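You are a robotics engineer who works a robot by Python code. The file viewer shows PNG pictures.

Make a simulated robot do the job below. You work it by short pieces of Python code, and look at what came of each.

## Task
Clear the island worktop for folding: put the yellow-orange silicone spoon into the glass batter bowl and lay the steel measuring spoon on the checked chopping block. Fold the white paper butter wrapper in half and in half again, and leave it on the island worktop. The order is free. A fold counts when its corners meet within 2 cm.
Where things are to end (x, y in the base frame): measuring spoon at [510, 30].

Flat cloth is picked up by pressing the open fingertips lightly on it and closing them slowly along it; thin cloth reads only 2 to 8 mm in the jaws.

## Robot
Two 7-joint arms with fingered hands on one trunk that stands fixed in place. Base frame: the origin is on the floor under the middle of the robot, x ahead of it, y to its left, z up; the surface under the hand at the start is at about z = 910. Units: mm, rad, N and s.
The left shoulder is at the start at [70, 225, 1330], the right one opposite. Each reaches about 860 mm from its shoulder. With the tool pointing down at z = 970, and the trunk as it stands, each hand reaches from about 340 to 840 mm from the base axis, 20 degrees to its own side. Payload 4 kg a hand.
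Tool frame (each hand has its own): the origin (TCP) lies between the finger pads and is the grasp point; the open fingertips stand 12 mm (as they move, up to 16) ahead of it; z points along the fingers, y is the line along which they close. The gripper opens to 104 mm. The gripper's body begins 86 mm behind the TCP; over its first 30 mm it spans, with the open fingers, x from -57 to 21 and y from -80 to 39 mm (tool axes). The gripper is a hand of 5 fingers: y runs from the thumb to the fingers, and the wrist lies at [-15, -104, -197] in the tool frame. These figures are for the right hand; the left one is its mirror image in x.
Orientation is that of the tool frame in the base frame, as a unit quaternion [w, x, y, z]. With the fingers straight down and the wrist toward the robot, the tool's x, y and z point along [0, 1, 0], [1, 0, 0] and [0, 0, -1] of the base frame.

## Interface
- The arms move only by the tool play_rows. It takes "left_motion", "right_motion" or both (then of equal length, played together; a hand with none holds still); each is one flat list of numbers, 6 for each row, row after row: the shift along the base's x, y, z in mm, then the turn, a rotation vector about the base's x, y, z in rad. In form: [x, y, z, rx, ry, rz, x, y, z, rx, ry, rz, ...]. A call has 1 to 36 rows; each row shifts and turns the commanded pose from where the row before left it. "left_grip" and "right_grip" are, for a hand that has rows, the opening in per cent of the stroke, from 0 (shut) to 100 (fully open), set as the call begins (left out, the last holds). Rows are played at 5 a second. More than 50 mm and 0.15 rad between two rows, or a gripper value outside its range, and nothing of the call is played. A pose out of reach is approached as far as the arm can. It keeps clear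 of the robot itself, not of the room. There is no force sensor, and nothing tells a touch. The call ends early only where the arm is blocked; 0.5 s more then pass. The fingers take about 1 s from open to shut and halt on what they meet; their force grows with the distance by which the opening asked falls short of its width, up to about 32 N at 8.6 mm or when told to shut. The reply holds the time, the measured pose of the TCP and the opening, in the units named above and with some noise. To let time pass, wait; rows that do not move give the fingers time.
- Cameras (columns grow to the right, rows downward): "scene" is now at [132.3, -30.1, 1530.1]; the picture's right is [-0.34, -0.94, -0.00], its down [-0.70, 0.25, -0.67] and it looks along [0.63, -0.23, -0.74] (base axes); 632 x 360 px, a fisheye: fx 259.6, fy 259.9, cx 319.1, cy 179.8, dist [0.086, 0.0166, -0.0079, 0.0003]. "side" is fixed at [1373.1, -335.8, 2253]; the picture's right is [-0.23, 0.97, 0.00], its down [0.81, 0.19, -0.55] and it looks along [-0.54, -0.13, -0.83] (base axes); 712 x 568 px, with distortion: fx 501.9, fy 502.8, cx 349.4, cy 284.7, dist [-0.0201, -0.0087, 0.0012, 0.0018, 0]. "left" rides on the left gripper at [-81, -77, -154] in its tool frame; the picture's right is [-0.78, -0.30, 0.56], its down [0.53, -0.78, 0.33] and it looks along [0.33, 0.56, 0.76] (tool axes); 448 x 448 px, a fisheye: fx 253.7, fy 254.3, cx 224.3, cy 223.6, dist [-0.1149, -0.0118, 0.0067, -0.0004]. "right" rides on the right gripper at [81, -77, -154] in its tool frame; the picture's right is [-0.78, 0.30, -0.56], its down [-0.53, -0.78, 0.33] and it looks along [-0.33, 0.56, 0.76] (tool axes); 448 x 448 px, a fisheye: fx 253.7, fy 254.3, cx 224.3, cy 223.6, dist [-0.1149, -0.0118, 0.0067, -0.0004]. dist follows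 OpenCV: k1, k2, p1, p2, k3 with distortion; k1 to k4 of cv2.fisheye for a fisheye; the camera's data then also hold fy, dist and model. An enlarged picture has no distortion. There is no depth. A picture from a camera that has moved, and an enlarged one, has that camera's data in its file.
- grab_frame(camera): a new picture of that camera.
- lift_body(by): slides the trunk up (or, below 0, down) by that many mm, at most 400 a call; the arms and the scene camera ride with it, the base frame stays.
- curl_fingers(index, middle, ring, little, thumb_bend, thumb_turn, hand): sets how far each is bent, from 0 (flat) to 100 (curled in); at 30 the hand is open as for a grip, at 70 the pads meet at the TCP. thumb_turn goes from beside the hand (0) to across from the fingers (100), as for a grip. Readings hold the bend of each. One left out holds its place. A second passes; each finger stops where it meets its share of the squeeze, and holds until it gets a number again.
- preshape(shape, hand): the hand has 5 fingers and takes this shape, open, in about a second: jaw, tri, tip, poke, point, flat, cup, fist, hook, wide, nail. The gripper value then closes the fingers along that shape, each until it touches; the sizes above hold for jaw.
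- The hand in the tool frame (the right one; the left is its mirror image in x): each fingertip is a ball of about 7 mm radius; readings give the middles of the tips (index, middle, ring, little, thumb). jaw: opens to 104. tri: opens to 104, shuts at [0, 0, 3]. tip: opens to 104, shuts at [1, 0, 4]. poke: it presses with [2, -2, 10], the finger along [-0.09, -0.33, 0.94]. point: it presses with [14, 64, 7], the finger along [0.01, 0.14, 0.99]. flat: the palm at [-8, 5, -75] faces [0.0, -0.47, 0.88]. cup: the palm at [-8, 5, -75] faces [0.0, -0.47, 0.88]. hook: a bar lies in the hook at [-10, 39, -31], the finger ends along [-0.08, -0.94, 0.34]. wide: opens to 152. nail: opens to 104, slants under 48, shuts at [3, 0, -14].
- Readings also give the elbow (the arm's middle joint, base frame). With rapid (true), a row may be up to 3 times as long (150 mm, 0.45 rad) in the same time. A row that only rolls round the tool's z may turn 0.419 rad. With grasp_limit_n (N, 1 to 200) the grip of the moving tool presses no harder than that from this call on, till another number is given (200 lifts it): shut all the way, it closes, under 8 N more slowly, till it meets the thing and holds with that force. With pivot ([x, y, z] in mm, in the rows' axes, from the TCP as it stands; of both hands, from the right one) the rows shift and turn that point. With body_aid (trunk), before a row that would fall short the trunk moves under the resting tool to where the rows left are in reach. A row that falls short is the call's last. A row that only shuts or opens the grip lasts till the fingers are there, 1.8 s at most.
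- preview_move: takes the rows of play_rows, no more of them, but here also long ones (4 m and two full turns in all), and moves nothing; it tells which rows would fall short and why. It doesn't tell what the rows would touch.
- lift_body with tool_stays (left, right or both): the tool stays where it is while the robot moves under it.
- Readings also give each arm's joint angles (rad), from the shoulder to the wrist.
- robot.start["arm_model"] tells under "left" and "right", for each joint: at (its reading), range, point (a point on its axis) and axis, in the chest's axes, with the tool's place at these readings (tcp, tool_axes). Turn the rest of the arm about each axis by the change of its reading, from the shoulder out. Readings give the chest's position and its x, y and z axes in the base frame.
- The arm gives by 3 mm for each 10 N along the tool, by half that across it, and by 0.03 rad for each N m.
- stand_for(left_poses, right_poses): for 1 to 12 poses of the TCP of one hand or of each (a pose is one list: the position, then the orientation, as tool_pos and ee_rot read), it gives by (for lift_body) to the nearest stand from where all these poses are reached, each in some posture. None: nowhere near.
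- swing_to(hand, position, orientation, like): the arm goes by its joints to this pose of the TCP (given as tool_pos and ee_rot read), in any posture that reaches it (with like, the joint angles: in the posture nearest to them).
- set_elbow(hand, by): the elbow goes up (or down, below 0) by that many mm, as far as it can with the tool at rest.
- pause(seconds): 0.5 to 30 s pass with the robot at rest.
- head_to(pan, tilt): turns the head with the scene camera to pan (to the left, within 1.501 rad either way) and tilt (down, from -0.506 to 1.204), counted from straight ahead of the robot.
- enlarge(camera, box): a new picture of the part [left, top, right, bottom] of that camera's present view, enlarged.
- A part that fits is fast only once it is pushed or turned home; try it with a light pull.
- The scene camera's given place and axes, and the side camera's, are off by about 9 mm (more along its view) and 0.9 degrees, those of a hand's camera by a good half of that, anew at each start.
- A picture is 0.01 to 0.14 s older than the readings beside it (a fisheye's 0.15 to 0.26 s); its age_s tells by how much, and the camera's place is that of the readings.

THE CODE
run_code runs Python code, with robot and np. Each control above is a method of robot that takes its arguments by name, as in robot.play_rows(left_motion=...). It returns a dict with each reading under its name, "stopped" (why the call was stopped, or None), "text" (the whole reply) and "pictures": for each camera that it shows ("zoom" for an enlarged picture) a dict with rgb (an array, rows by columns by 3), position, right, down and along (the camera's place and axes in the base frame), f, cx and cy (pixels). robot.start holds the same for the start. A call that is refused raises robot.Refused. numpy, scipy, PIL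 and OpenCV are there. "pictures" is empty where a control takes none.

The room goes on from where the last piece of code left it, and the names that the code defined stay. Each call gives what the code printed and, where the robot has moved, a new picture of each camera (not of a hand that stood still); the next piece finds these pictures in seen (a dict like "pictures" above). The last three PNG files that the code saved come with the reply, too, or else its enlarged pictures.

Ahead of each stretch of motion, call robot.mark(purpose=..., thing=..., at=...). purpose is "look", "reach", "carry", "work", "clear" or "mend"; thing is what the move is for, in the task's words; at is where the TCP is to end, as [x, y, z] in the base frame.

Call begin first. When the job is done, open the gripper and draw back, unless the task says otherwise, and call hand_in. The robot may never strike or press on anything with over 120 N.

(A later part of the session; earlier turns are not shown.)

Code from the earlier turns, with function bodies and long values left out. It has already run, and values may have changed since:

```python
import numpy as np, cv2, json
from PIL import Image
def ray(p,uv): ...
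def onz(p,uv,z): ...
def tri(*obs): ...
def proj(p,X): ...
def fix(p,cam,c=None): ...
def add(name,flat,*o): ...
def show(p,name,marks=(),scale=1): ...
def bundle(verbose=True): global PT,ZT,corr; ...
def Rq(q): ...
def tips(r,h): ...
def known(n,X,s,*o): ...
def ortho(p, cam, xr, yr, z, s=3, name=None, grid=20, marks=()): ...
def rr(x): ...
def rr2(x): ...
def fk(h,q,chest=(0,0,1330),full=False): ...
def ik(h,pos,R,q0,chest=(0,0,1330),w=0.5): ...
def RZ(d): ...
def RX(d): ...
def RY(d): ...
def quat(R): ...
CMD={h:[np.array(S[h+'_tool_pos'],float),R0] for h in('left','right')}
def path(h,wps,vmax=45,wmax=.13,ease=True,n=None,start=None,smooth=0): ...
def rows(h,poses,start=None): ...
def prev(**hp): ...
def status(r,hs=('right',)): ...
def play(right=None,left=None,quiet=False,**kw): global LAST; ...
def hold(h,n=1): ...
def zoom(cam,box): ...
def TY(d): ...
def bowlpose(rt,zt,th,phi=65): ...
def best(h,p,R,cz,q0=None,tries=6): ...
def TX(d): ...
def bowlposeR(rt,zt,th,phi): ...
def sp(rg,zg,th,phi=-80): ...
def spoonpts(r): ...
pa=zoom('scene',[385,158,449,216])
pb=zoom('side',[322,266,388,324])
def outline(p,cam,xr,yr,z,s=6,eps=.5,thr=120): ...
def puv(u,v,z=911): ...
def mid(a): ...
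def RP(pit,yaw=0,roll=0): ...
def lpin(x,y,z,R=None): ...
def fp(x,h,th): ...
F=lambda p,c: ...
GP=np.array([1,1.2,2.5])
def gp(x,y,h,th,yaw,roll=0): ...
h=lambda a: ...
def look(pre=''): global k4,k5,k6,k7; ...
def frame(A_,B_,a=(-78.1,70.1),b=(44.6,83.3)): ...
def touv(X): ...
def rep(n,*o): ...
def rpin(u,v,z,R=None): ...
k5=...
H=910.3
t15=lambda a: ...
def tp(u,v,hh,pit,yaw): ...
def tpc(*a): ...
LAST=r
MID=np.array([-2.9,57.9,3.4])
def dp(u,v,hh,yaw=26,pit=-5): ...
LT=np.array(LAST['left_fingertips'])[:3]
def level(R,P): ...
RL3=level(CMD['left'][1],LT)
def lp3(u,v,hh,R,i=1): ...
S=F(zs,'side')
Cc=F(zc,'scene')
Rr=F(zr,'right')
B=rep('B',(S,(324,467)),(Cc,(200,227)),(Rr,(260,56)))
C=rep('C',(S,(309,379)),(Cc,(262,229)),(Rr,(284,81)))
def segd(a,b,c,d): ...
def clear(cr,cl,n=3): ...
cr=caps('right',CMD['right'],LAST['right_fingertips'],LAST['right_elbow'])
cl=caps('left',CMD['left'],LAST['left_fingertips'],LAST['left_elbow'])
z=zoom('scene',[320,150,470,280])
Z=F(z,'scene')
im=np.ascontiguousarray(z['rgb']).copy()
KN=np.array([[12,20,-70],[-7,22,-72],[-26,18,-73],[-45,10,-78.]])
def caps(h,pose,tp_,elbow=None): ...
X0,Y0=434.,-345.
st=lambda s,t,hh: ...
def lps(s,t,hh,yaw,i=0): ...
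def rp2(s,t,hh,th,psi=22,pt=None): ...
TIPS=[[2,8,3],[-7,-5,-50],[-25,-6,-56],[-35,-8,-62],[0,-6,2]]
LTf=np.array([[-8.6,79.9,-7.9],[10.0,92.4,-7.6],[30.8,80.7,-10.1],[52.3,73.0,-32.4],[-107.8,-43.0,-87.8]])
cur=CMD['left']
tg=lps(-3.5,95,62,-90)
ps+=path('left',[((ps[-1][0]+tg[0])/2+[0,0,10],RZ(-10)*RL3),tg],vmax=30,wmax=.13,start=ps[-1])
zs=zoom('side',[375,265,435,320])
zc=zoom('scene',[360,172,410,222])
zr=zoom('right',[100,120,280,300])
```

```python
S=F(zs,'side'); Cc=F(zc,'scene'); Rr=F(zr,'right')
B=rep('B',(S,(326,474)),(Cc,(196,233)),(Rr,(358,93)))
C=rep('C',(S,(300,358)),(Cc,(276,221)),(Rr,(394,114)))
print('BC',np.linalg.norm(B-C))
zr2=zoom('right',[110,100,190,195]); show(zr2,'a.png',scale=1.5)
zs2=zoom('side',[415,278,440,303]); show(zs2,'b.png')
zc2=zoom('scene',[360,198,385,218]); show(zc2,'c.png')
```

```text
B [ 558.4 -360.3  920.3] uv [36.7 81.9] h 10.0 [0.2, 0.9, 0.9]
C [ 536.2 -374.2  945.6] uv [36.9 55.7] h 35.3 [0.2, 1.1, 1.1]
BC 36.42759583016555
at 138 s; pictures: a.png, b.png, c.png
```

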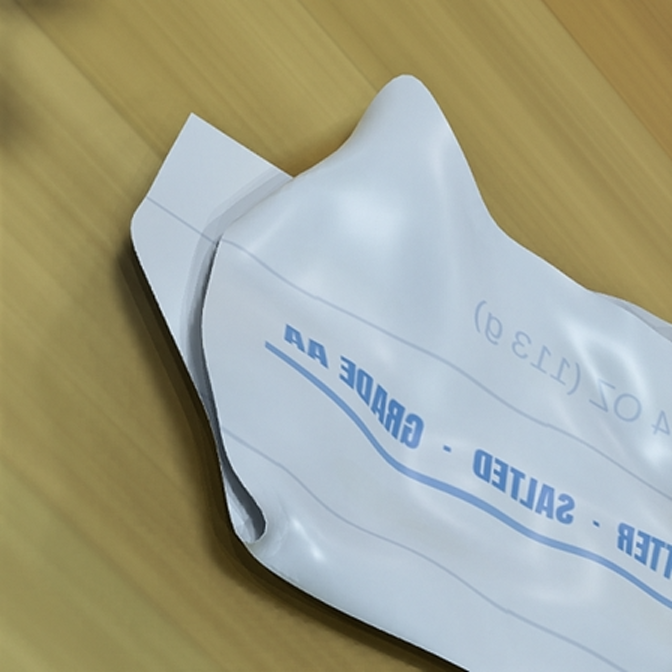

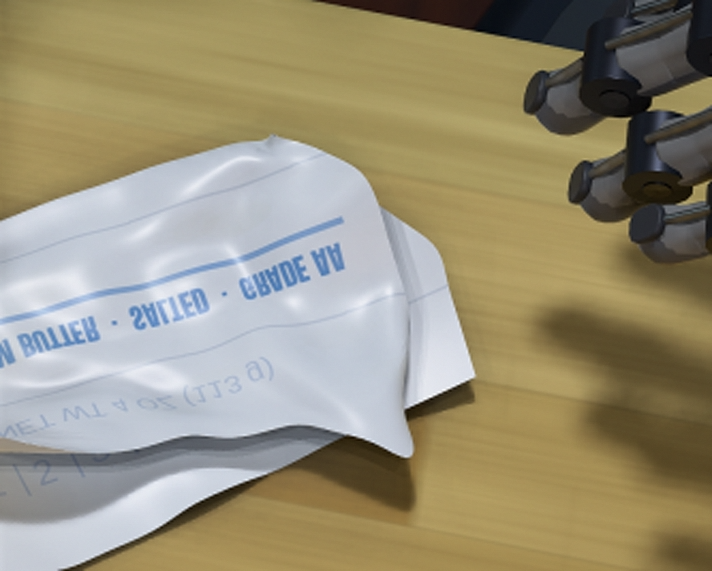

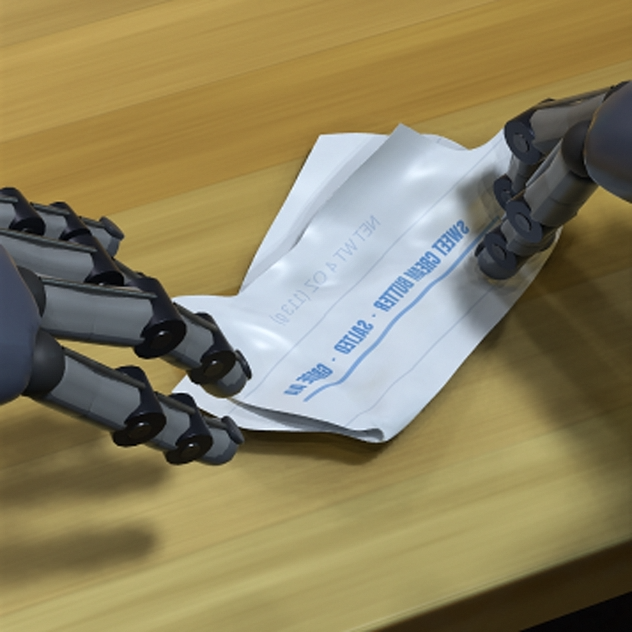

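```python
R2=F(zr2,'right'); S2=F(zs2,'side')
A=rep('A',(R2,t15((192,113)) if False else (192/1.5,113/1.5)),(S2,(475,378)))
rep('prot',(R2,(405/1.5,76/1.5)),(S2,(410,457)))
rep('flapline',(R2,(219/1.5,242/1.5)),(S2,(406,293)))
rep('lowline',(R2,(147/1.5,198/1.5)),(S2,(447,286)))
rep('lowtip',(R2,(131/1.5,228/1.5)),(S2,(436,250)))
rep('blueend',(R2,(267/1.5,344/1.5)),(S2,(343,219)))
rep('notch',(R2,(250/1.5,545/1.5)),(S2,(275,136)))
zl=zoom('left',[165,160,225,220]); show(zl,'a.png',scale=1.5)
```

```text
A [ 482.3 -267.3  918. ] uv [-82.4  65.7] h 7.7 [0.3, 0.3]
prot [ 509.3 -278.2  925.6] uv [-59.1  83. ] h 15.3 [0.1, 0.1]
flapline [ 468.1 -284.4  922.5] uv [-75.3  44.7] h 12.2 [0.0, 0.0]
lowline [ 464.5 -276.2  922.7] uv [-84.1  45.9] h 12.4 [0.2, 0.2]
lowtip [ 458.  -279.7  925.4] uv [-84.6  38.5] h 15.1 [0.3, 0.3]
blueend [ 457.9 -299.9  929.8] uv [-67.4  27.9] h 19.5 [0.0, 0.0]
notch [ 438.5 -316.7  926.6] uv [-63.3   2.5] h 16.3 [0.2, 0.2]
at 138 s; pictures: a.png
```

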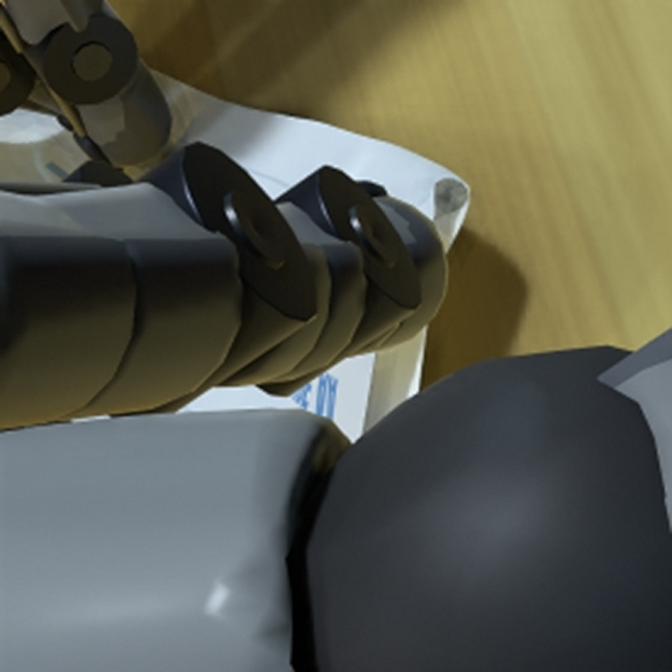

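```python
import os
print([(f,os.path.getmtime(f)) for f in sorted(os.listdir('.'),key=os.path.getmtime) if f.endswith('.png')])
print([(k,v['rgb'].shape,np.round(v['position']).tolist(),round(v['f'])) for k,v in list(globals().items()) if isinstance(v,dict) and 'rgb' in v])
```

```text
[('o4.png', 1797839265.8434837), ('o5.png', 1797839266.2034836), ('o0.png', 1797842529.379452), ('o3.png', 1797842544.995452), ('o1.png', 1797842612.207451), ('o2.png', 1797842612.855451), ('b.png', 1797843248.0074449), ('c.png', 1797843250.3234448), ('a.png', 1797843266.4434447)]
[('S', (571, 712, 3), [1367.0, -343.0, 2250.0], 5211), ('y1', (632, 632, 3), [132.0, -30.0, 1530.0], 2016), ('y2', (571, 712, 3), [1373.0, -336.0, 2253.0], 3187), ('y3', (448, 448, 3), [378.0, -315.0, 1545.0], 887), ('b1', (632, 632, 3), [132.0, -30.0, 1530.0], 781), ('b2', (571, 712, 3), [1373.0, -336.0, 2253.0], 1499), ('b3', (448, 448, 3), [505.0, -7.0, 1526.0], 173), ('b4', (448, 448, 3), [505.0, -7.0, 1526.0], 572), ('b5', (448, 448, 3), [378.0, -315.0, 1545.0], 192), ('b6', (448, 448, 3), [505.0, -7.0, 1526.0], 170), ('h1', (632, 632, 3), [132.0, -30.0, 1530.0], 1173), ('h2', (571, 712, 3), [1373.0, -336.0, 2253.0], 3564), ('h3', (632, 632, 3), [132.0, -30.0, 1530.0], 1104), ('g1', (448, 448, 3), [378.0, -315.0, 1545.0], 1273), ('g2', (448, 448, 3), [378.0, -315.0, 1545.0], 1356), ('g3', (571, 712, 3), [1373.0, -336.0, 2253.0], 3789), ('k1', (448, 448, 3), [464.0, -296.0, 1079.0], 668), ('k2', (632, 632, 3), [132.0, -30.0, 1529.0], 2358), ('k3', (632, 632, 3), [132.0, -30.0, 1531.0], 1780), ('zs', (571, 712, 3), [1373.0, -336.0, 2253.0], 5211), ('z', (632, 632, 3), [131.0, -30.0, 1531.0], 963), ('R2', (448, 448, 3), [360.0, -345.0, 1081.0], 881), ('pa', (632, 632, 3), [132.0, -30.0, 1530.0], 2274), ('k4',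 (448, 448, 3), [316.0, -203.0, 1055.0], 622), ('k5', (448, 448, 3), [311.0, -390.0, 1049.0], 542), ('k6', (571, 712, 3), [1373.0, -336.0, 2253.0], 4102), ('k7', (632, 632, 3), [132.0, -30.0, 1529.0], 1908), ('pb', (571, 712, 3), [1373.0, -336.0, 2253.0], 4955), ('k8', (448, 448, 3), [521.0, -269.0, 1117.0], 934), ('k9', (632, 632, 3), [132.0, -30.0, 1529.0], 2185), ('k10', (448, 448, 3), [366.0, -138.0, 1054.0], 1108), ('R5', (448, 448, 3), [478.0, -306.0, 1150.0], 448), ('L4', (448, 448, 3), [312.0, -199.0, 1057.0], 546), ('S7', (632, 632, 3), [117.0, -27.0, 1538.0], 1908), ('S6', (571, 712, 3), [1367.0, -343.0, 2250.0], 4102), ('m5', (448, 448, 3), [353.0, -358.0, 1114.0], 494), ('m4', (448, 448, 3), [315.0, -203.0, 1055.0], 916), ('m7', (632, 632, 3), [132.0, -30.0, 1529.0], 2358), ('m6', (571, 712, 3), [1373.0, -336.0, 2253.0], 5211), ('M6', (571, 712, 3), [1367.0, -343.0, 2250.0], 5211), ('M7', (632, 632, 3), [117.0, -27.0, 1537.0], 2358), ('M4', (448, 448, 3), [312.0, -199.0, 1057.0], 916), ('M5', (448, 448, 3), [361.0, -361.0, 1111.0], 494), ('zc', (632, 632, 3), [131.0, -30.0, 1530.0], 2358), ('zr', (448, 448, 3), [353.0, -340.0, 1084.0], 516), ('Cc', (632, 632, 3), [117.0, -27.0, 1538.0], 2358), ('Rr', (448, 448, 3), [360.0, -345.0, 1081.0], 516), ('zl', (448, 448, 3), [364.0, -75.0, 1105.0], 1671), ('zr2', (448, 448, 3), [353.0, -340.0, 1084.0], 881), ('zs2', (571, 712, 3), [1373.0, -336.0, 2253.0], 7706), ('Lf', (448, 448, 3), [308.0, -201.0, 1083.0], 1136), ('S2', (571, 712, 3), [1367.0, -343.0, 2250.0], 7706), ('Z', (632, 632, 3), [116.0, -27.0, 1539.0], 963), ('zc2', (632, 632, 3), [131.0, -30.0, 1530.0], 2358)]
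at 138 s; pictures: none, as the robot has not moved
```

```python
show(pa,'a.png'); show(pb,'b.png'); show(k5,'c.png',scale=1.5)
```

```text
at 138 s; pictures: a.png, b.png, c.png
```

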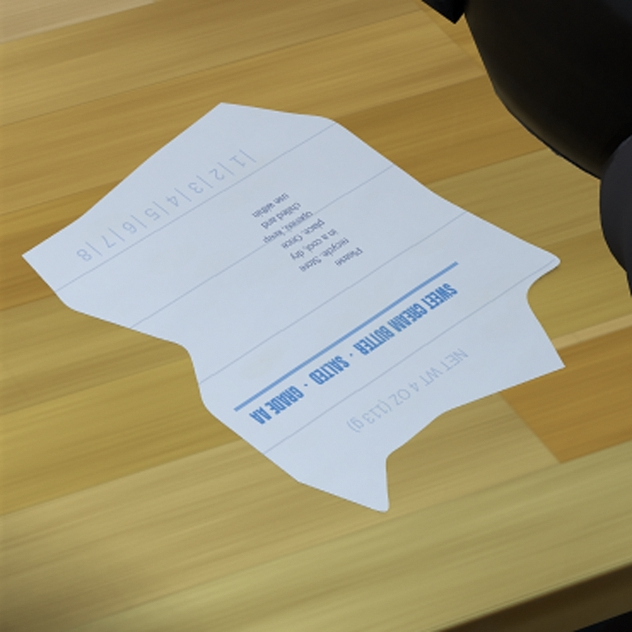

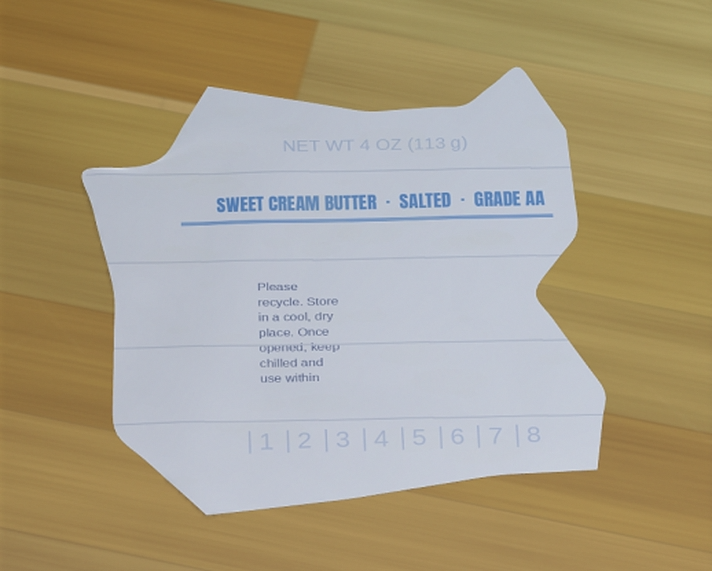

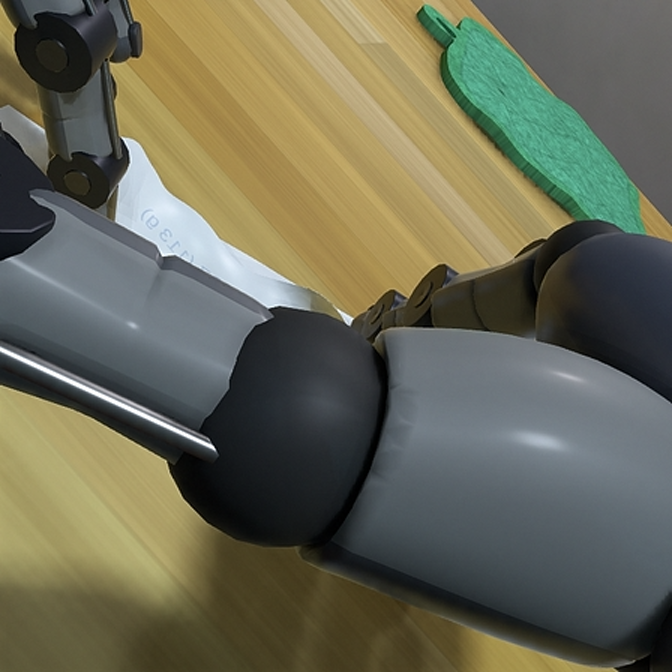

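```python
PC,U,V=frame(A,B); va=np.degrees(np.arctan2(V[1],V[0])); print(PC,va)
dl=85-va
cur=CMD['right']; c0=np.array([*PC,0.]); c1=np.array([X0,Y0,0.])
tgt=(c1+RZ(dl).apply(cur[0]-c0),RZ(dl)*cur[1]); print(dl,tgt[0])
m0=cur[0]+cur[1].apply(MID); m1=tgt[0]+tgt[1].apply(MID); print(m0,m1)
n=10; w=np.ones(n); w[0]=.45; w[1]=.85; w[-1]=.35; w[-2]=.8; a=np.cumsum(w)/w.sum()
ps=[]
for k in a:
    R=RZ(dl*k)*cur[1]; ps.append((m0+k*(m1-m0)-R.apply(MID),R))
prev(right=ps)
cl=caps('left',CMD['left'],LAST['left_fingertips'],LAST['left_elbow'])
print([clear(caps('right',p,LAST['right_fingertips']),cl,1) for p in ps[::3]])
```

```text
[ 465.3 -369.8] 33.14973076862493
51.85026923137507 [ 445.8 -393.5  924.2]
[ 491.1 -399.1  915.9] [ 473.  -342.8  915.9]
every row is in reach
right fingertips at the last pose, as now bent (base frame): [[466.0, -339.0, 916.0], [482.0, -346.0, 915.0], [467.0, -405.0, 982.0], [477.0, -410.0, 988.0], [444.0, -402.0, 922.0]]
[[(105, 'f0', 'f1t')], [(88, 'f0', 'f1t')], [(70, 'f0', 'f1t')], [(58, 'f0', 'f1t')]]
at 138 s; pictures: scene, side
```

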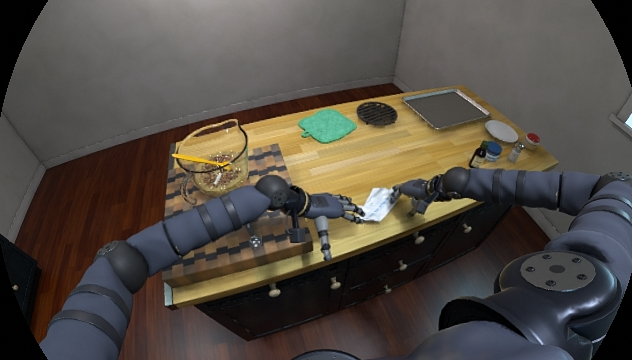

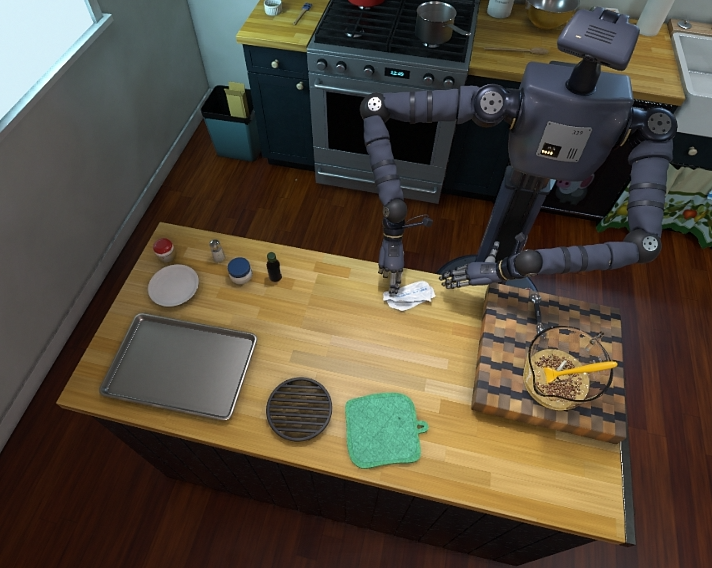

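```python
robot.mark(purpose='work',thing='butter wrapper',at=[float(v) for v in ps[-1][0]])
r=play(right=ps)
print(tips(r,'right')[:2])
zs=zoom('side',[385,255,445,310]); zc=zoom('scene',[345,185,400,240]); zr=zoom('right',[100,120,280,300])
show(zs,'a.png'); show(zc,'b.png'); show(zr,'c.png')
```

```text
t 140.1 stopped None chest [0.4, 1.0, 1330.1]
right [447.5, -393.9, 925.5] err [ 1.7 -0.4  1.3] rot [ 0.3 -0.3  0.2] w 52.5 bend [31.0, 30.0, 95.0, 96.0, 71.0, 100.0]
   q [0.925, 1.337, -1.421, 1.616, 1.96, -0.754, -1.196] elbow [147.2, -537.9, 1274.4]
   tips [[5.6, 57.5, 2.9], [-10.1, 59.3, 3.5], [-25.1, -6.5, -56.0], [-35.3, -8.5, -62.4], [-0.5, -9.6, 3.4]]
[[ 466.6 -339.9  917.8]
 [ 481.6 -344.9  917.7]]
at 140 s; pictures: scene, right, side, a.png, b.png, c.png
```

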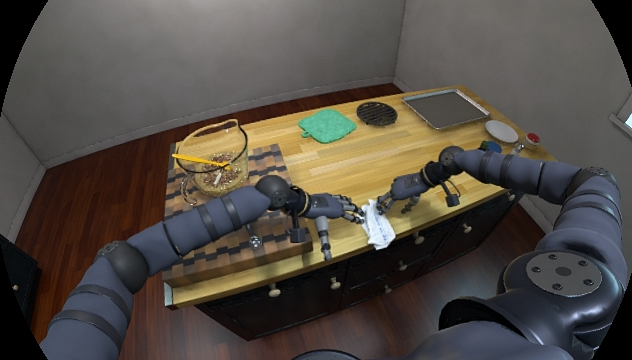

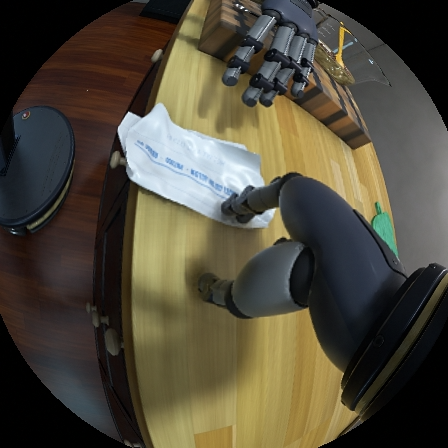

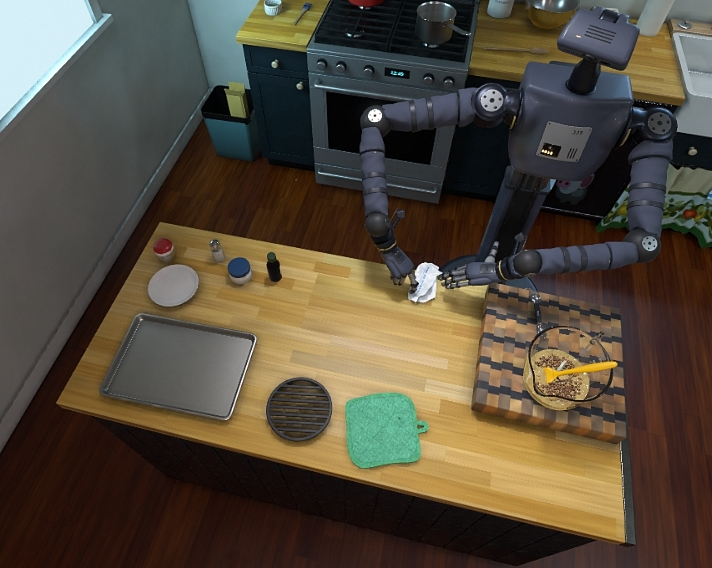

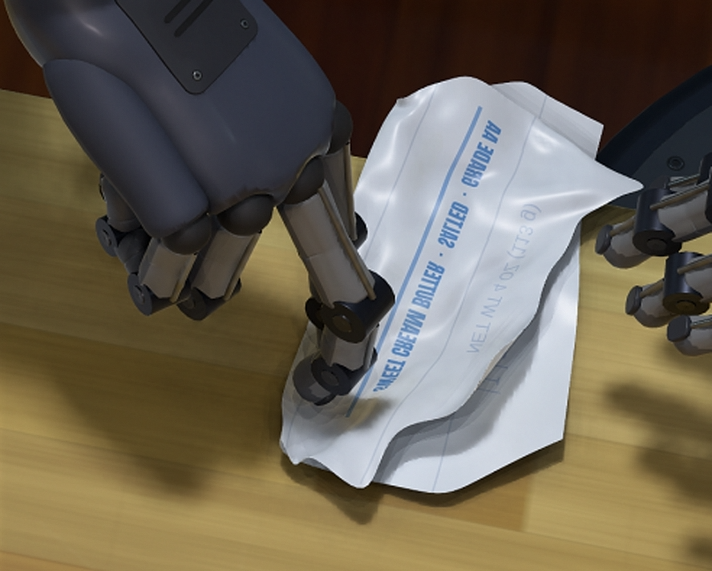

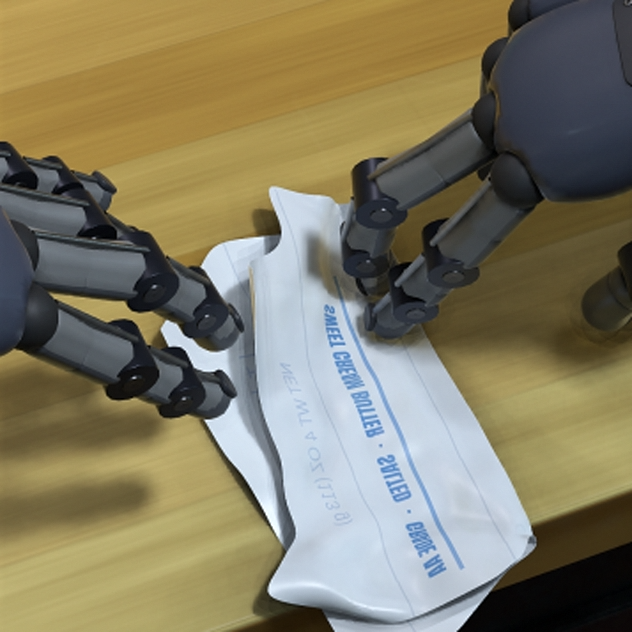

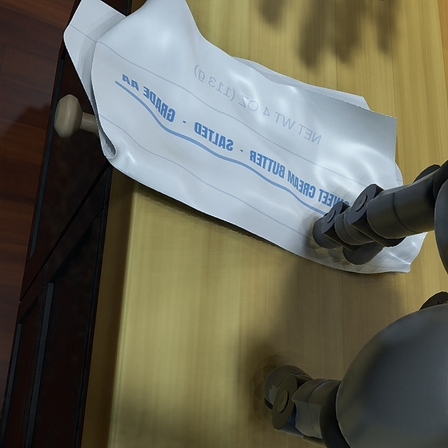

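```python
zc2=zoom('scene',[360,220,400,260]); show(zc2,'a.png')
zs2=zoom('side',[410,256,445,290]); show(zs2,'b.png')
zl=zoom('left',[165,140,260,230]); show(zl,'c.png',scale=1.5)
```

```text
at 140 s; pictures: a.png, b.png, c.png
```

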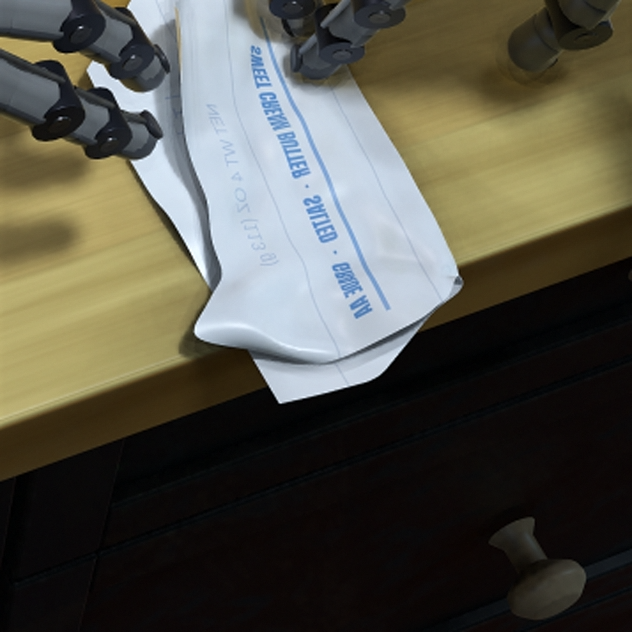

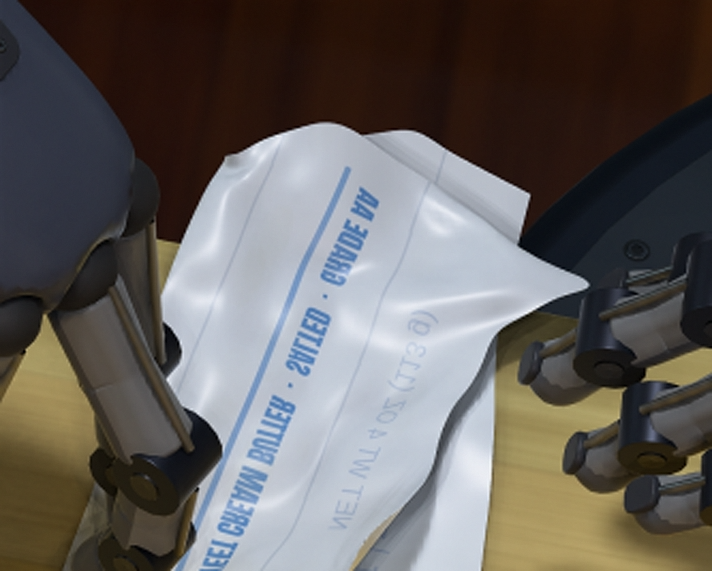

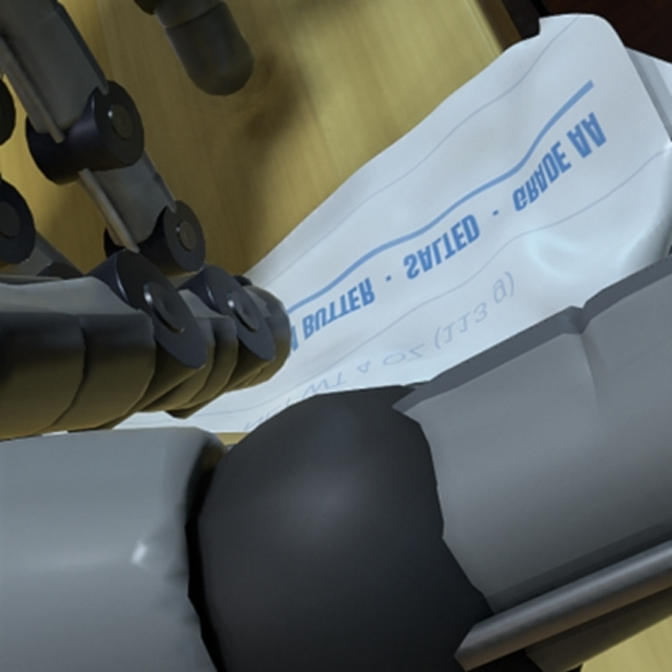

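```python
def tost(X): return np.round(np.array(X)-[X0,Y0,H],1)
def rep(n,*o):
    X,e=tri(*o); print(n,X,'sth',tost(X),e); return X
S2=F(zs2,'side'); C2=F(zc2,'scene'); S=F(zs,'side'); Cc=F(zc,'scene'); Rr=F(zr,'right'); Lf=F(zl,'left')
A=rep('A',(S2,(530,194)),(C2,(280,403)))
pr=rep('prot',(S2,(588,284)),(C2,(195,331)))
le=rep('lineend',(S2,(424,198)),(C2,(333,361)))
rep('lowline',(S2,(446,150)),(C2,(345,386)))
rep('lowtip',(S2,(415,131)),(C2,(374,379)))
rep('notch',(S2,(225,157)),(C2,(461,280)))
rep('blue',(S2,(348,168)),(C2,(388,309)))
for px in [(470,222),(490,232),(510,242),(530,254)]:
    rep('ridge',(S2,px),(C2,(266,338)))
B=rep('B',(S,(563,440)),(Rr,(363,97)))
C=rep('C',(Cc,(251,266)),(Rr,(397,119)))
for hh in (25,30,35): X=onz(Rr,(397,119),H+hh); print(tost(X),proj(S,X[None]),proj(Cc,X[None]))
for hh in (4,8,12): print('D?',tost(onz(C2,(262,353),H+hh)))
show(dict(rgb=zc2['rgb'][270:420,170:420]),'a.png',scale=3)
```

```text
A [ 364.6 -271.8  916.1] sth [-69.4  73.2   5.8] [0.6, 0.6]
prot [ 390.2 -257.1  922.8] sth [-43.8  87.9  12.5] [0.4, 0.4]
lineend [ 370.9 -293.2  915.9] sth [-63.1  51.8   5.6] [0.0, 0.0]
lowline [ 360.9 -290.5  920.7] sth [-73.1  54.5  10.4] [0.1, 0.1]
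lowtip [ 359.2 -297.9  923.1] sth [-74.8  47.1  12.8] [0.2, 0.2]
notch [ 377.1 -336.4  925.7] sth [-56.9   8.6  15.4] [0.2, 0.2]
blue [ 375.4 -310.7  927.6] sth [-58.6  34.3  17.3] [0.4, 0.4]
ridge [ 380.8 -279.8  921.4] sth [-53.2  65.2  11.1] [3.6, 3.6]
ridge [ 381.4 -277.5  921.5] sth [-52.6  67.5  11.2] [1.2, 1.2]
ridge [ 381.9 -275.1  921.6] sth [-52.1  69.9  11.3] [1.1, 1.1]
ridge [ 382.6 -272.7  921.4] sth [-51.4  72.3  11.1] [3.5, 3.5]
B [ 486.4 -268.   919.3] sth [52.4 77.   9. ] [0.3, 0.3]
C [ 481.7 -295.   945.2] sth [47.7 50.  34.9] [0.2, 0.2]
[57.8 58.9 25. ] [[509. 414.]] [[207.  267.4]]
[52.9 54.5 30. ] [[498.9 388.5]] [[228.7 266.2]]
[47.9 50.  35. ] [[488.8 362.9]] [[250.7 264.8]]
D? [-53.1  69.3   4. ]
D? [-54.8  70.8   8. ]
D? [-56.5  72.4  12. ]
at 140 s; pictures: a.png
```

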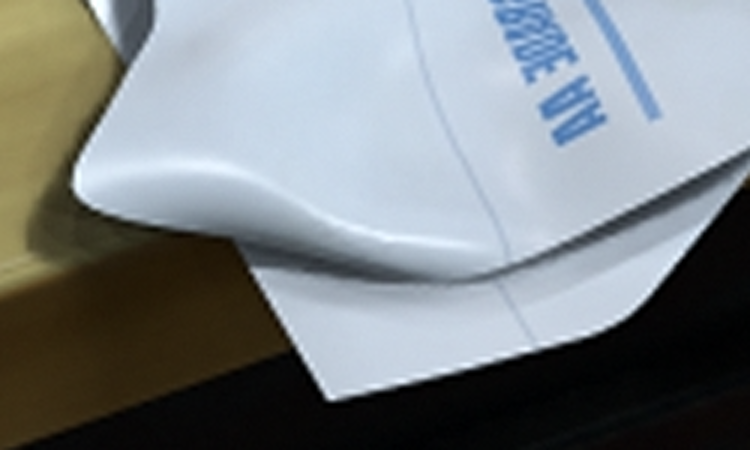

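```python
PB=F(pb,'side')
fl={k:onz(PB,v,911) for k,v in dict(A=(598,469),B=(206,515),C=(208,87),D=(566,130),prot=(517,67),tipR=(82,175),blueL=(553,215),blueR=(181,224),l1L=(571,167),l1R=(90,174),l2L=(561,255),l2R=(107,263),l3L=(572,340),l3R=(114,349),l4L=(604,414),l4R=(114,424),notch=(537,293),kinkR=(115,302),Please=(277,287),N=(285,146),g=(465,143)).items()}
c_,U_,V_=frame(fl['A'],fl['B'])
pc={k:np.array([(v[:2]-c_)@U_,(v[:2]-c_)@V_]) for k,v in fl.items()}
print({k:v.round(1).tolist() for k,v in pc.items()})
bR=rep('blueR',(S,(347,416)),(Cc,(329,265)))
bL=rep('blueL',(S2,(348,168)),(C2,(388,309)))
tR=rep('tipR',(S,(362,488)),(Cc,(273,186)))
fR=rep('foldR',(S,(293,464)),(Rr,(409,272)))
PC,U,V=frame(A,B)
print('V',np.degrees(np.arctan2(V[1],V[0])),PC,np.linalg.norm(A-B))
for n_,X in(('A',A),('B',B),('blueR',bR),('blueL',bL),('tipR',tR),('foldR',fR),('C',C),('prot',pr),('le',le)): print(n_,touv(X))
def fit(src,dst,mirror=True):
    s=np.array(src,float)*([1,-1] if mirror else [1,1]); d=np.array(dst,float); ms,md=s.mean(0),d.mean(0)
    Hh=(s-ms).T@(d-md); a=np.arctan2(Hh[0,1]-Hh[1,0],Hh[0,0]+Hh[1,1]); Rm=np.array([[np.cos(a),-np.sin(a)],[np.sin(a),np.cos(a)]])
    return (lambda p:(np.array(p)*([1,-1] if mirror else [1,1])-ms)@Rm.T+md),np.degrees(a)
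f_,a_=fit([pc['blueL'],pc['blueR']],[touv(bL),touv(bR)]); print(a_,{k:f_(pc[k]) for k in('C','D','tipR','prot','blueL','blueR')})
```

```text
{'A': [-78.2, 70.1], 'B': [44.7, 83.3], 'C': [41.1, -78.8], 'D': [-75.7, -58.5], 'prot': [-61.0, -84.1], 'tipR': [82.7, -45.0], 'blueL': [-69.6, -25.3], 'blueR': [50.8, -25.1], 'l1L': [-76.5, -43.9], 'l1R': [80.1, -45.3], 'l2L': [-71.3, -9.9], 'l2R': [74.8, -10.8], 'l3L': [-72.9, 22.4], 'l3R': [72.8, 21.8], 'l4L': [-81.3, 50.1], 'l4R': [73.0, 49.6], 'notch': [-62.7, 4.4], 'kinkR': [72.4, 4.2], 'Please': [20.4, -0.1], 'N': [16.4, -54.6], 'g': [-42.4, -54.2]}
blueR [ 491.1 -332.6  915.9] sth [57.1 12.4  5.6] [0.5, 0.5]
blueL [ 375.4 -310.7  927.6] sth [-58.6  34.3  17.3] [0.4, 0.4]
tipR [ 520.8 -325.1  924.9] sth [86.8 19.9 14.6] [0.4, 0.4]
foldR [ 512.2 -347.6  916.2] sth [78.2 -2.6  5.9] [1.4, 1.4]
V 85.66422030165292 [ 436.4 -347.7] 121.96117483223289
A [-77.4  70.2]
B [43.9 83.2]
blueR [53.4 19.2]
blueL [-63.7  32.2]
tipR [82.4 28.8]
foldR [75.6  5.8]
C [41.2 56. ]
prot [-53.   86.8]
le [-69.4  49.4]
-6.245762259770476 {'C': array([50.8, 73.5]), 'D': array([-67.5,  66. ]), 'tipR': array([88.5, 35.4]), 'prot': array([-50.1,  89.8]), 'blueL': array([-65. ,  32.4]), 'blueR': array([54.7, 19. ])}
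at 140 s; pictures: none, as the robot has not moved
```

```python
MT=np.array([-10.1,59.3,3.5]); Rc=CMD['right'][1]
def rpt(s,t,hh,R,pt): return st(s,t,hh)-R.apply(pt)-[1.3,-.3,0],R
psC=[rpt(47.5,0,17,Rc,MT),rpt(46.5,8,35,Rc,MT),rpt(45.5,24,47,Rc,MT),rpt(45.5,36,46,Rc,MT),rpt(46.5,42.7,36.7,Rc,MT),rpt(48.5,49.5,25,Rc,MT),rpt(50.5,55,14,Rc,MT),rpt(52,58,7.5,Rc,MT),rpt(52,58,4.6,Rc,MT),rpt(52,58,4.6,Rc,MT)]
cl=caps('left',CMD['left'],LTf,LAST['left_elbow'])
print([clear(caps('right',p,LAST['right_fingertips']),cl,1) for p in psC])
print(robot.preview_move(right_motion=rows('right',psC))['text'])
```

```text
[[(56, 'f0', 'f1t')], [(50, 'f0', 'f1t')], [(36, 'f0t', 'f1t')], [(24, 'f0t', 'f1t')], [(17, 'f0t', 'f1t')], [(9, 'f0', 'f1t')], [(5, 'f0', 'f1t')], [(5, 'f0', 'f1t')], [(6, 'f0', 'f1t')], [(6, 'f0', 'f1t')]]
every row is in reach
right fingertips at the last pose, as now bent (base frame): [[471.0, -282.0, 915.0], [487.0, -287.0, 915.0], [472.0, -347.0, 981.0], [481.0, -352.0, 987.0], [448.0, -345.0, 921.0]]
at 140 s; pictures: scene, side
```

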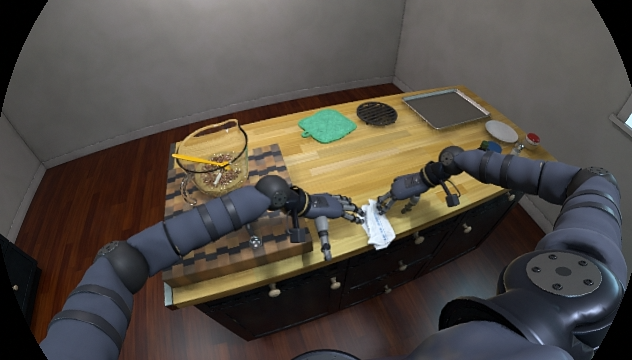

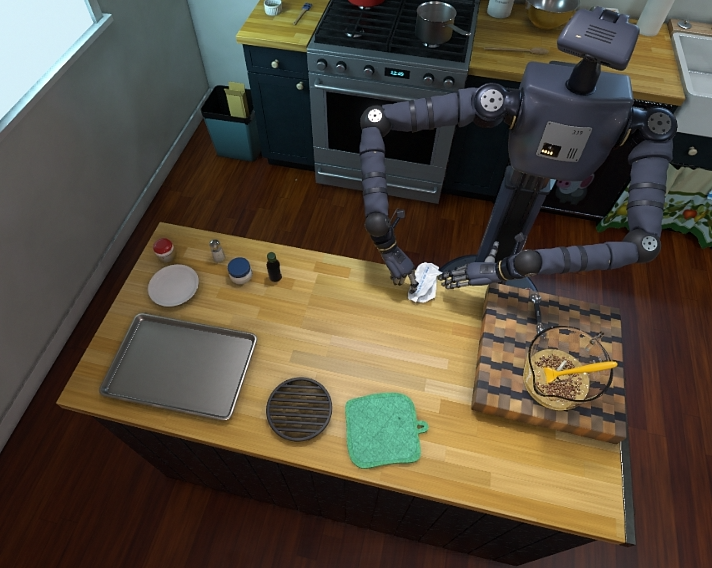

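```python
robot.mark(purpose='work',thing='butter wrapper',at=[float(v) for v in psC[-1][0]])
cur=CMD['left']
pl=[(cur[0]+np.array([-4,20,0])*k,cur[1]) for k in (.3,.75,1)]
r=play(right=psC[:3],left=pl)
zs=zoom('side',[400,260,450,310]); zc=zoom('scene',[350,195,405,250]); zr=zoom('right',[120,140,290,310])
show(zs,'a.png'); show(zc,'b.png'); show(zr,'c.png')
```

```text
t 141.1 stopped None chest [-0.0, -0.2, 1328.8]
right [446.3, -369.8, 965.2] err [ 2.4 -0.2 -0.3] rot [-0.1  0.   0.2] w 52.5 bend [31.0, 30.0, 95.0, 96.0, 71.0, 100.0]
   q [0.986, 1.375, -1.395, 1.747, 1.859, -0.805, -1.019] elbow [140.6, -544.0, 1289.7]
   tips [[5.6, 57.5, 2.9], [-11.0, 59.3, 3.6], [-25.1, -6.5, -56.0], [-35.3, -8.5, -62.4], [-0.5, -9.6, 3.4]]
left [434.5, -151.9, 953.9] err [ 0.3 -0.4 -1.3] rot [-0.  -0.2  0.1] w 161.5 bend [14.0, 10.0, 14.0, 4.0, 5.0, 3.0]
   q [1.075, 0.185, -1.518, 1.471, 1.414, -0.78, -0.4] elbow [356.1, 263.6, 1176.5]
   tips [[-8.8, 79.9, -8.1], [11.4, 91.5, -7.9], [30.3, 82.6, -10.4], [52.3, 73.0, -32.4], [-107.8, -43.0, -87.8]]
at 141 s; pictures: scene, right, left, side, a.png, b.png, c.png
```

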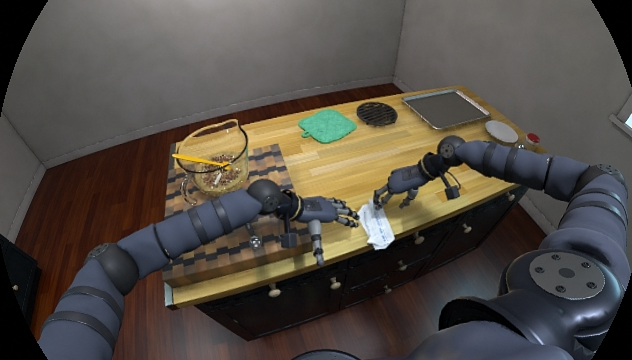

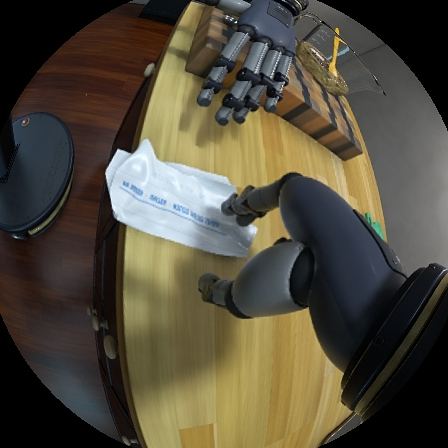

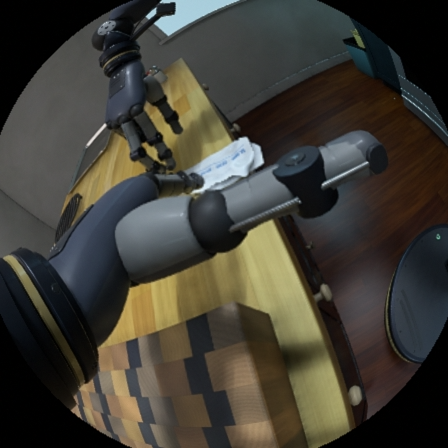

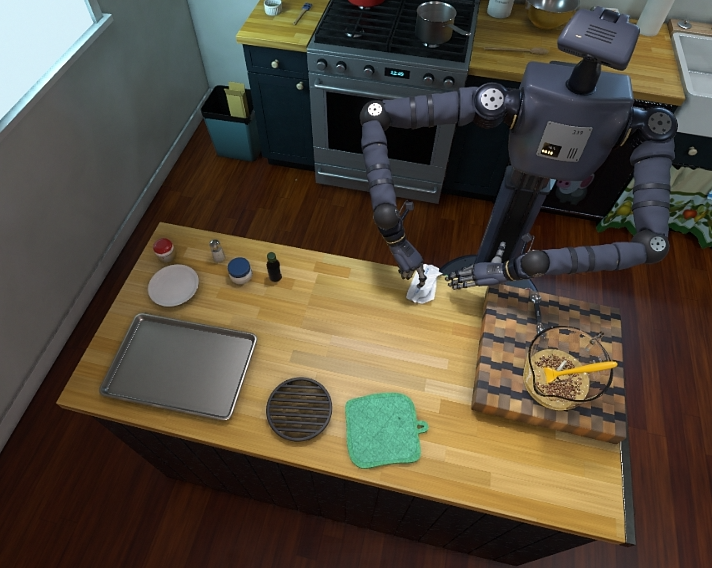

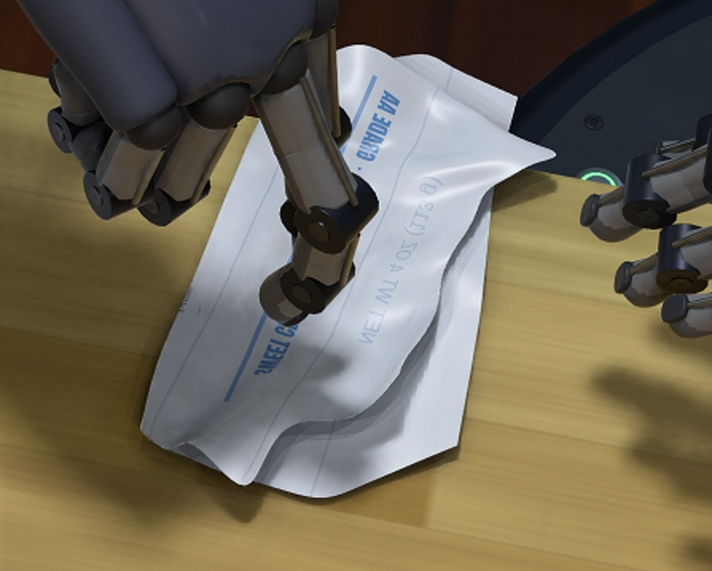

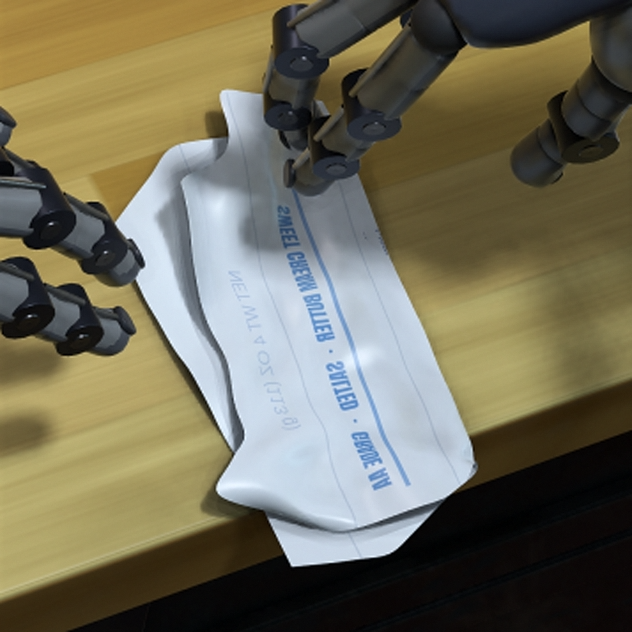

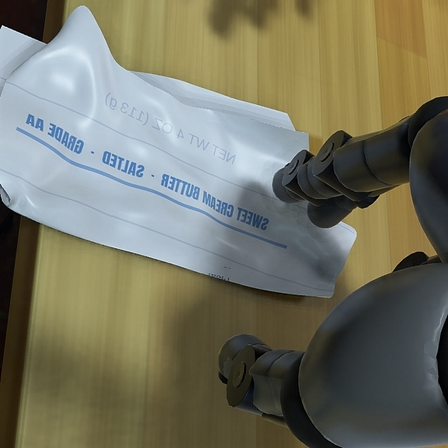

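```python
S=F(zs,'side'); Cc=F(zc,'scene'); Rr=F(zr,'right')
B=rep('B',(S,(458,446)),(Cc,(115,222)),(Rr,(288,113)))
A=rep('A',(S,(517,97)),(Cc,(291,566)))
C=rep('C',(Cc,(181,180)),(Rr,(309,133)))
print(proj(S,C[None]),np.linalg.norm(B-C))
rep('tipR',(S,(246,485)),(Cc,(221,90)),(Rr,(356,230)))
rep('foldR',(S,(141,430)),(Rr,(333,297)))
rep('blueR',(S,(226,401)),(Rr,(286,246)))
rep('blueL',(S,(375,76)),(Cc,(408,485)),(Rr,(17,128)))
rep('prot',(S,(556,155)),(Cc,(216,490)),(Rr,(82,6)))
```

```text
B [ 490.6 -269.   920.3] sth [56.6 76.  10. ] [3.4, 2.8, 4.3]
A [ 368.1 -269.9  912.9] sth [-65.9  75.1   2.6] [0.3, 0.3]
C [ 481.3 -286.9  946.9] sth [47.3 58.1 36.6] [0.8, 0.8]
[[418.4 342.5]] 33.4687742415732
tipR [ 522.2 -322.4  927.7] sth [88.2 22.6 17.4] [3.4, 2.2, 4.4]
foldR [ 511.1 -352.6  924.7] sth [77.1 -7.6 14.4] [3.2, 3.2]
blueR [ 491.3 -331.2  917.4] sth [57.3 13.8  7.1] [3.5, 3.5]
blueL [ 375.9 -308.2  924.6] sth [-58.1  36.8  14.3] [3.4, 2.0, 4.0]
prot [ 392.4 -255.   926.6] sth [-41.6  90.   16.3] [3.5, 1.8, 3.8]
at 141 s; pictures: none, as the robot has not moved
```

```python
B=rep('B',(S,(458,446)),(Cc,(115,222)))
for hh in (20,24,28,32): X=onz(Cc,(181,180),H+hh); print(tost(X),proj(S,X[None]))
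zr=zoom('right',[120,140,290,310]); Rr=F(zr,'right'); show(zr,'a.png',[B[None]],scale=1.5)
print(zr['position'])
```

```text
B [ 491.4 -271.5  916.9] sth [57.4 73.5  6.6] [1.2, 1.2]
[56.5 51.1 20. ] [[379.8 398.6]]
[54.1 52.8 24. ] [[389.4 384.6]]
[51.6 54.6 28. ] [[399.  370.5]]
[49.2 56.3 32. ] [[408.7 356.4]]
[ 338.7 -390.6 1123.3]
at 141 s; pictures: a.png
```

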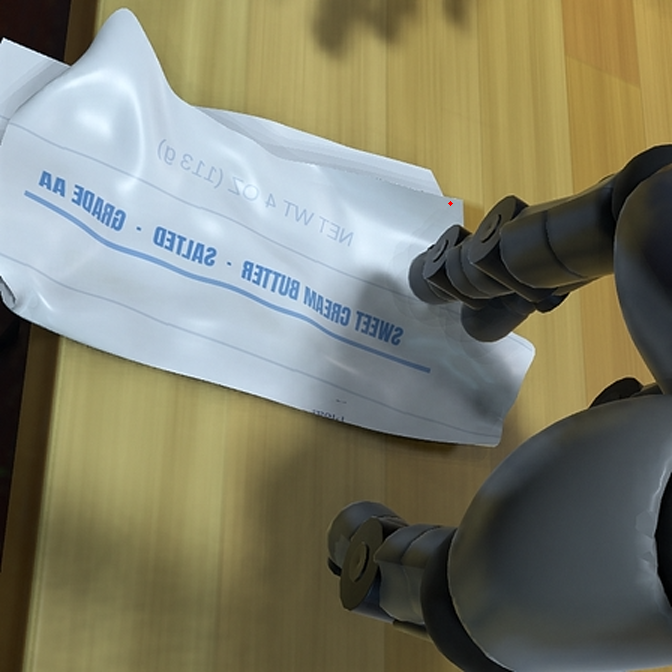

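```python
psC=[rpt(48.5,36,43,Rc,MT),rpt(51.3,46.5,30,Rc,MT),rpt(53.5,52,18,Rc,MT),rpt(55,55.5,9,Rc,MT),rpt(55.5,56,4.6,Rc,MT),rpt(55.5,56,4.6,Rc,MT)]
robot.mark(purpose='work',thing='butter wrapper',at=[float(v) for v in psC[-1][0]])
r=play(right=psC)
print([tost(t) for t in tips(r,'right')[:2]])
zs=zoom('side',[400,260,450,310]); zc=zoom('scene',[350,195,405,250]); zr=zoom('right',[120,140,290,310])
show(zs,'a.png'); show(zc,'b.png'); show(zr,'c.png')
```

```text
t 142.8 stopped None chest [-0.5, 0.6, 1330.3]
right [456.1, -339.1, 925.8] err [ 2.2 -1.5  2.7] rot [ 0.4 -0.5  0.2] w 52.5 bend [31.0, 30.0, 95.0, 96.0, 71.0, 100.0]
   q [0.932, 1.265, -1.415, 1.705, 1.782, -0.714, -0.963] elbow [168.3, -535.8, 1260.7]
   tips [[5.6, 57.5, 2.9], [-11.0, 59.3, 3.6], [-25.1, -6.5, -56.0], [-35.3, -8.5, -62.4], [-0.5, -9.6, 3.4]]
[array([41.2, 60. ,  7.9]), array([57.1, 54.6,  7.8])]
at 143 s; pictures: scene, right, side, a.png, b.png, c.png
```

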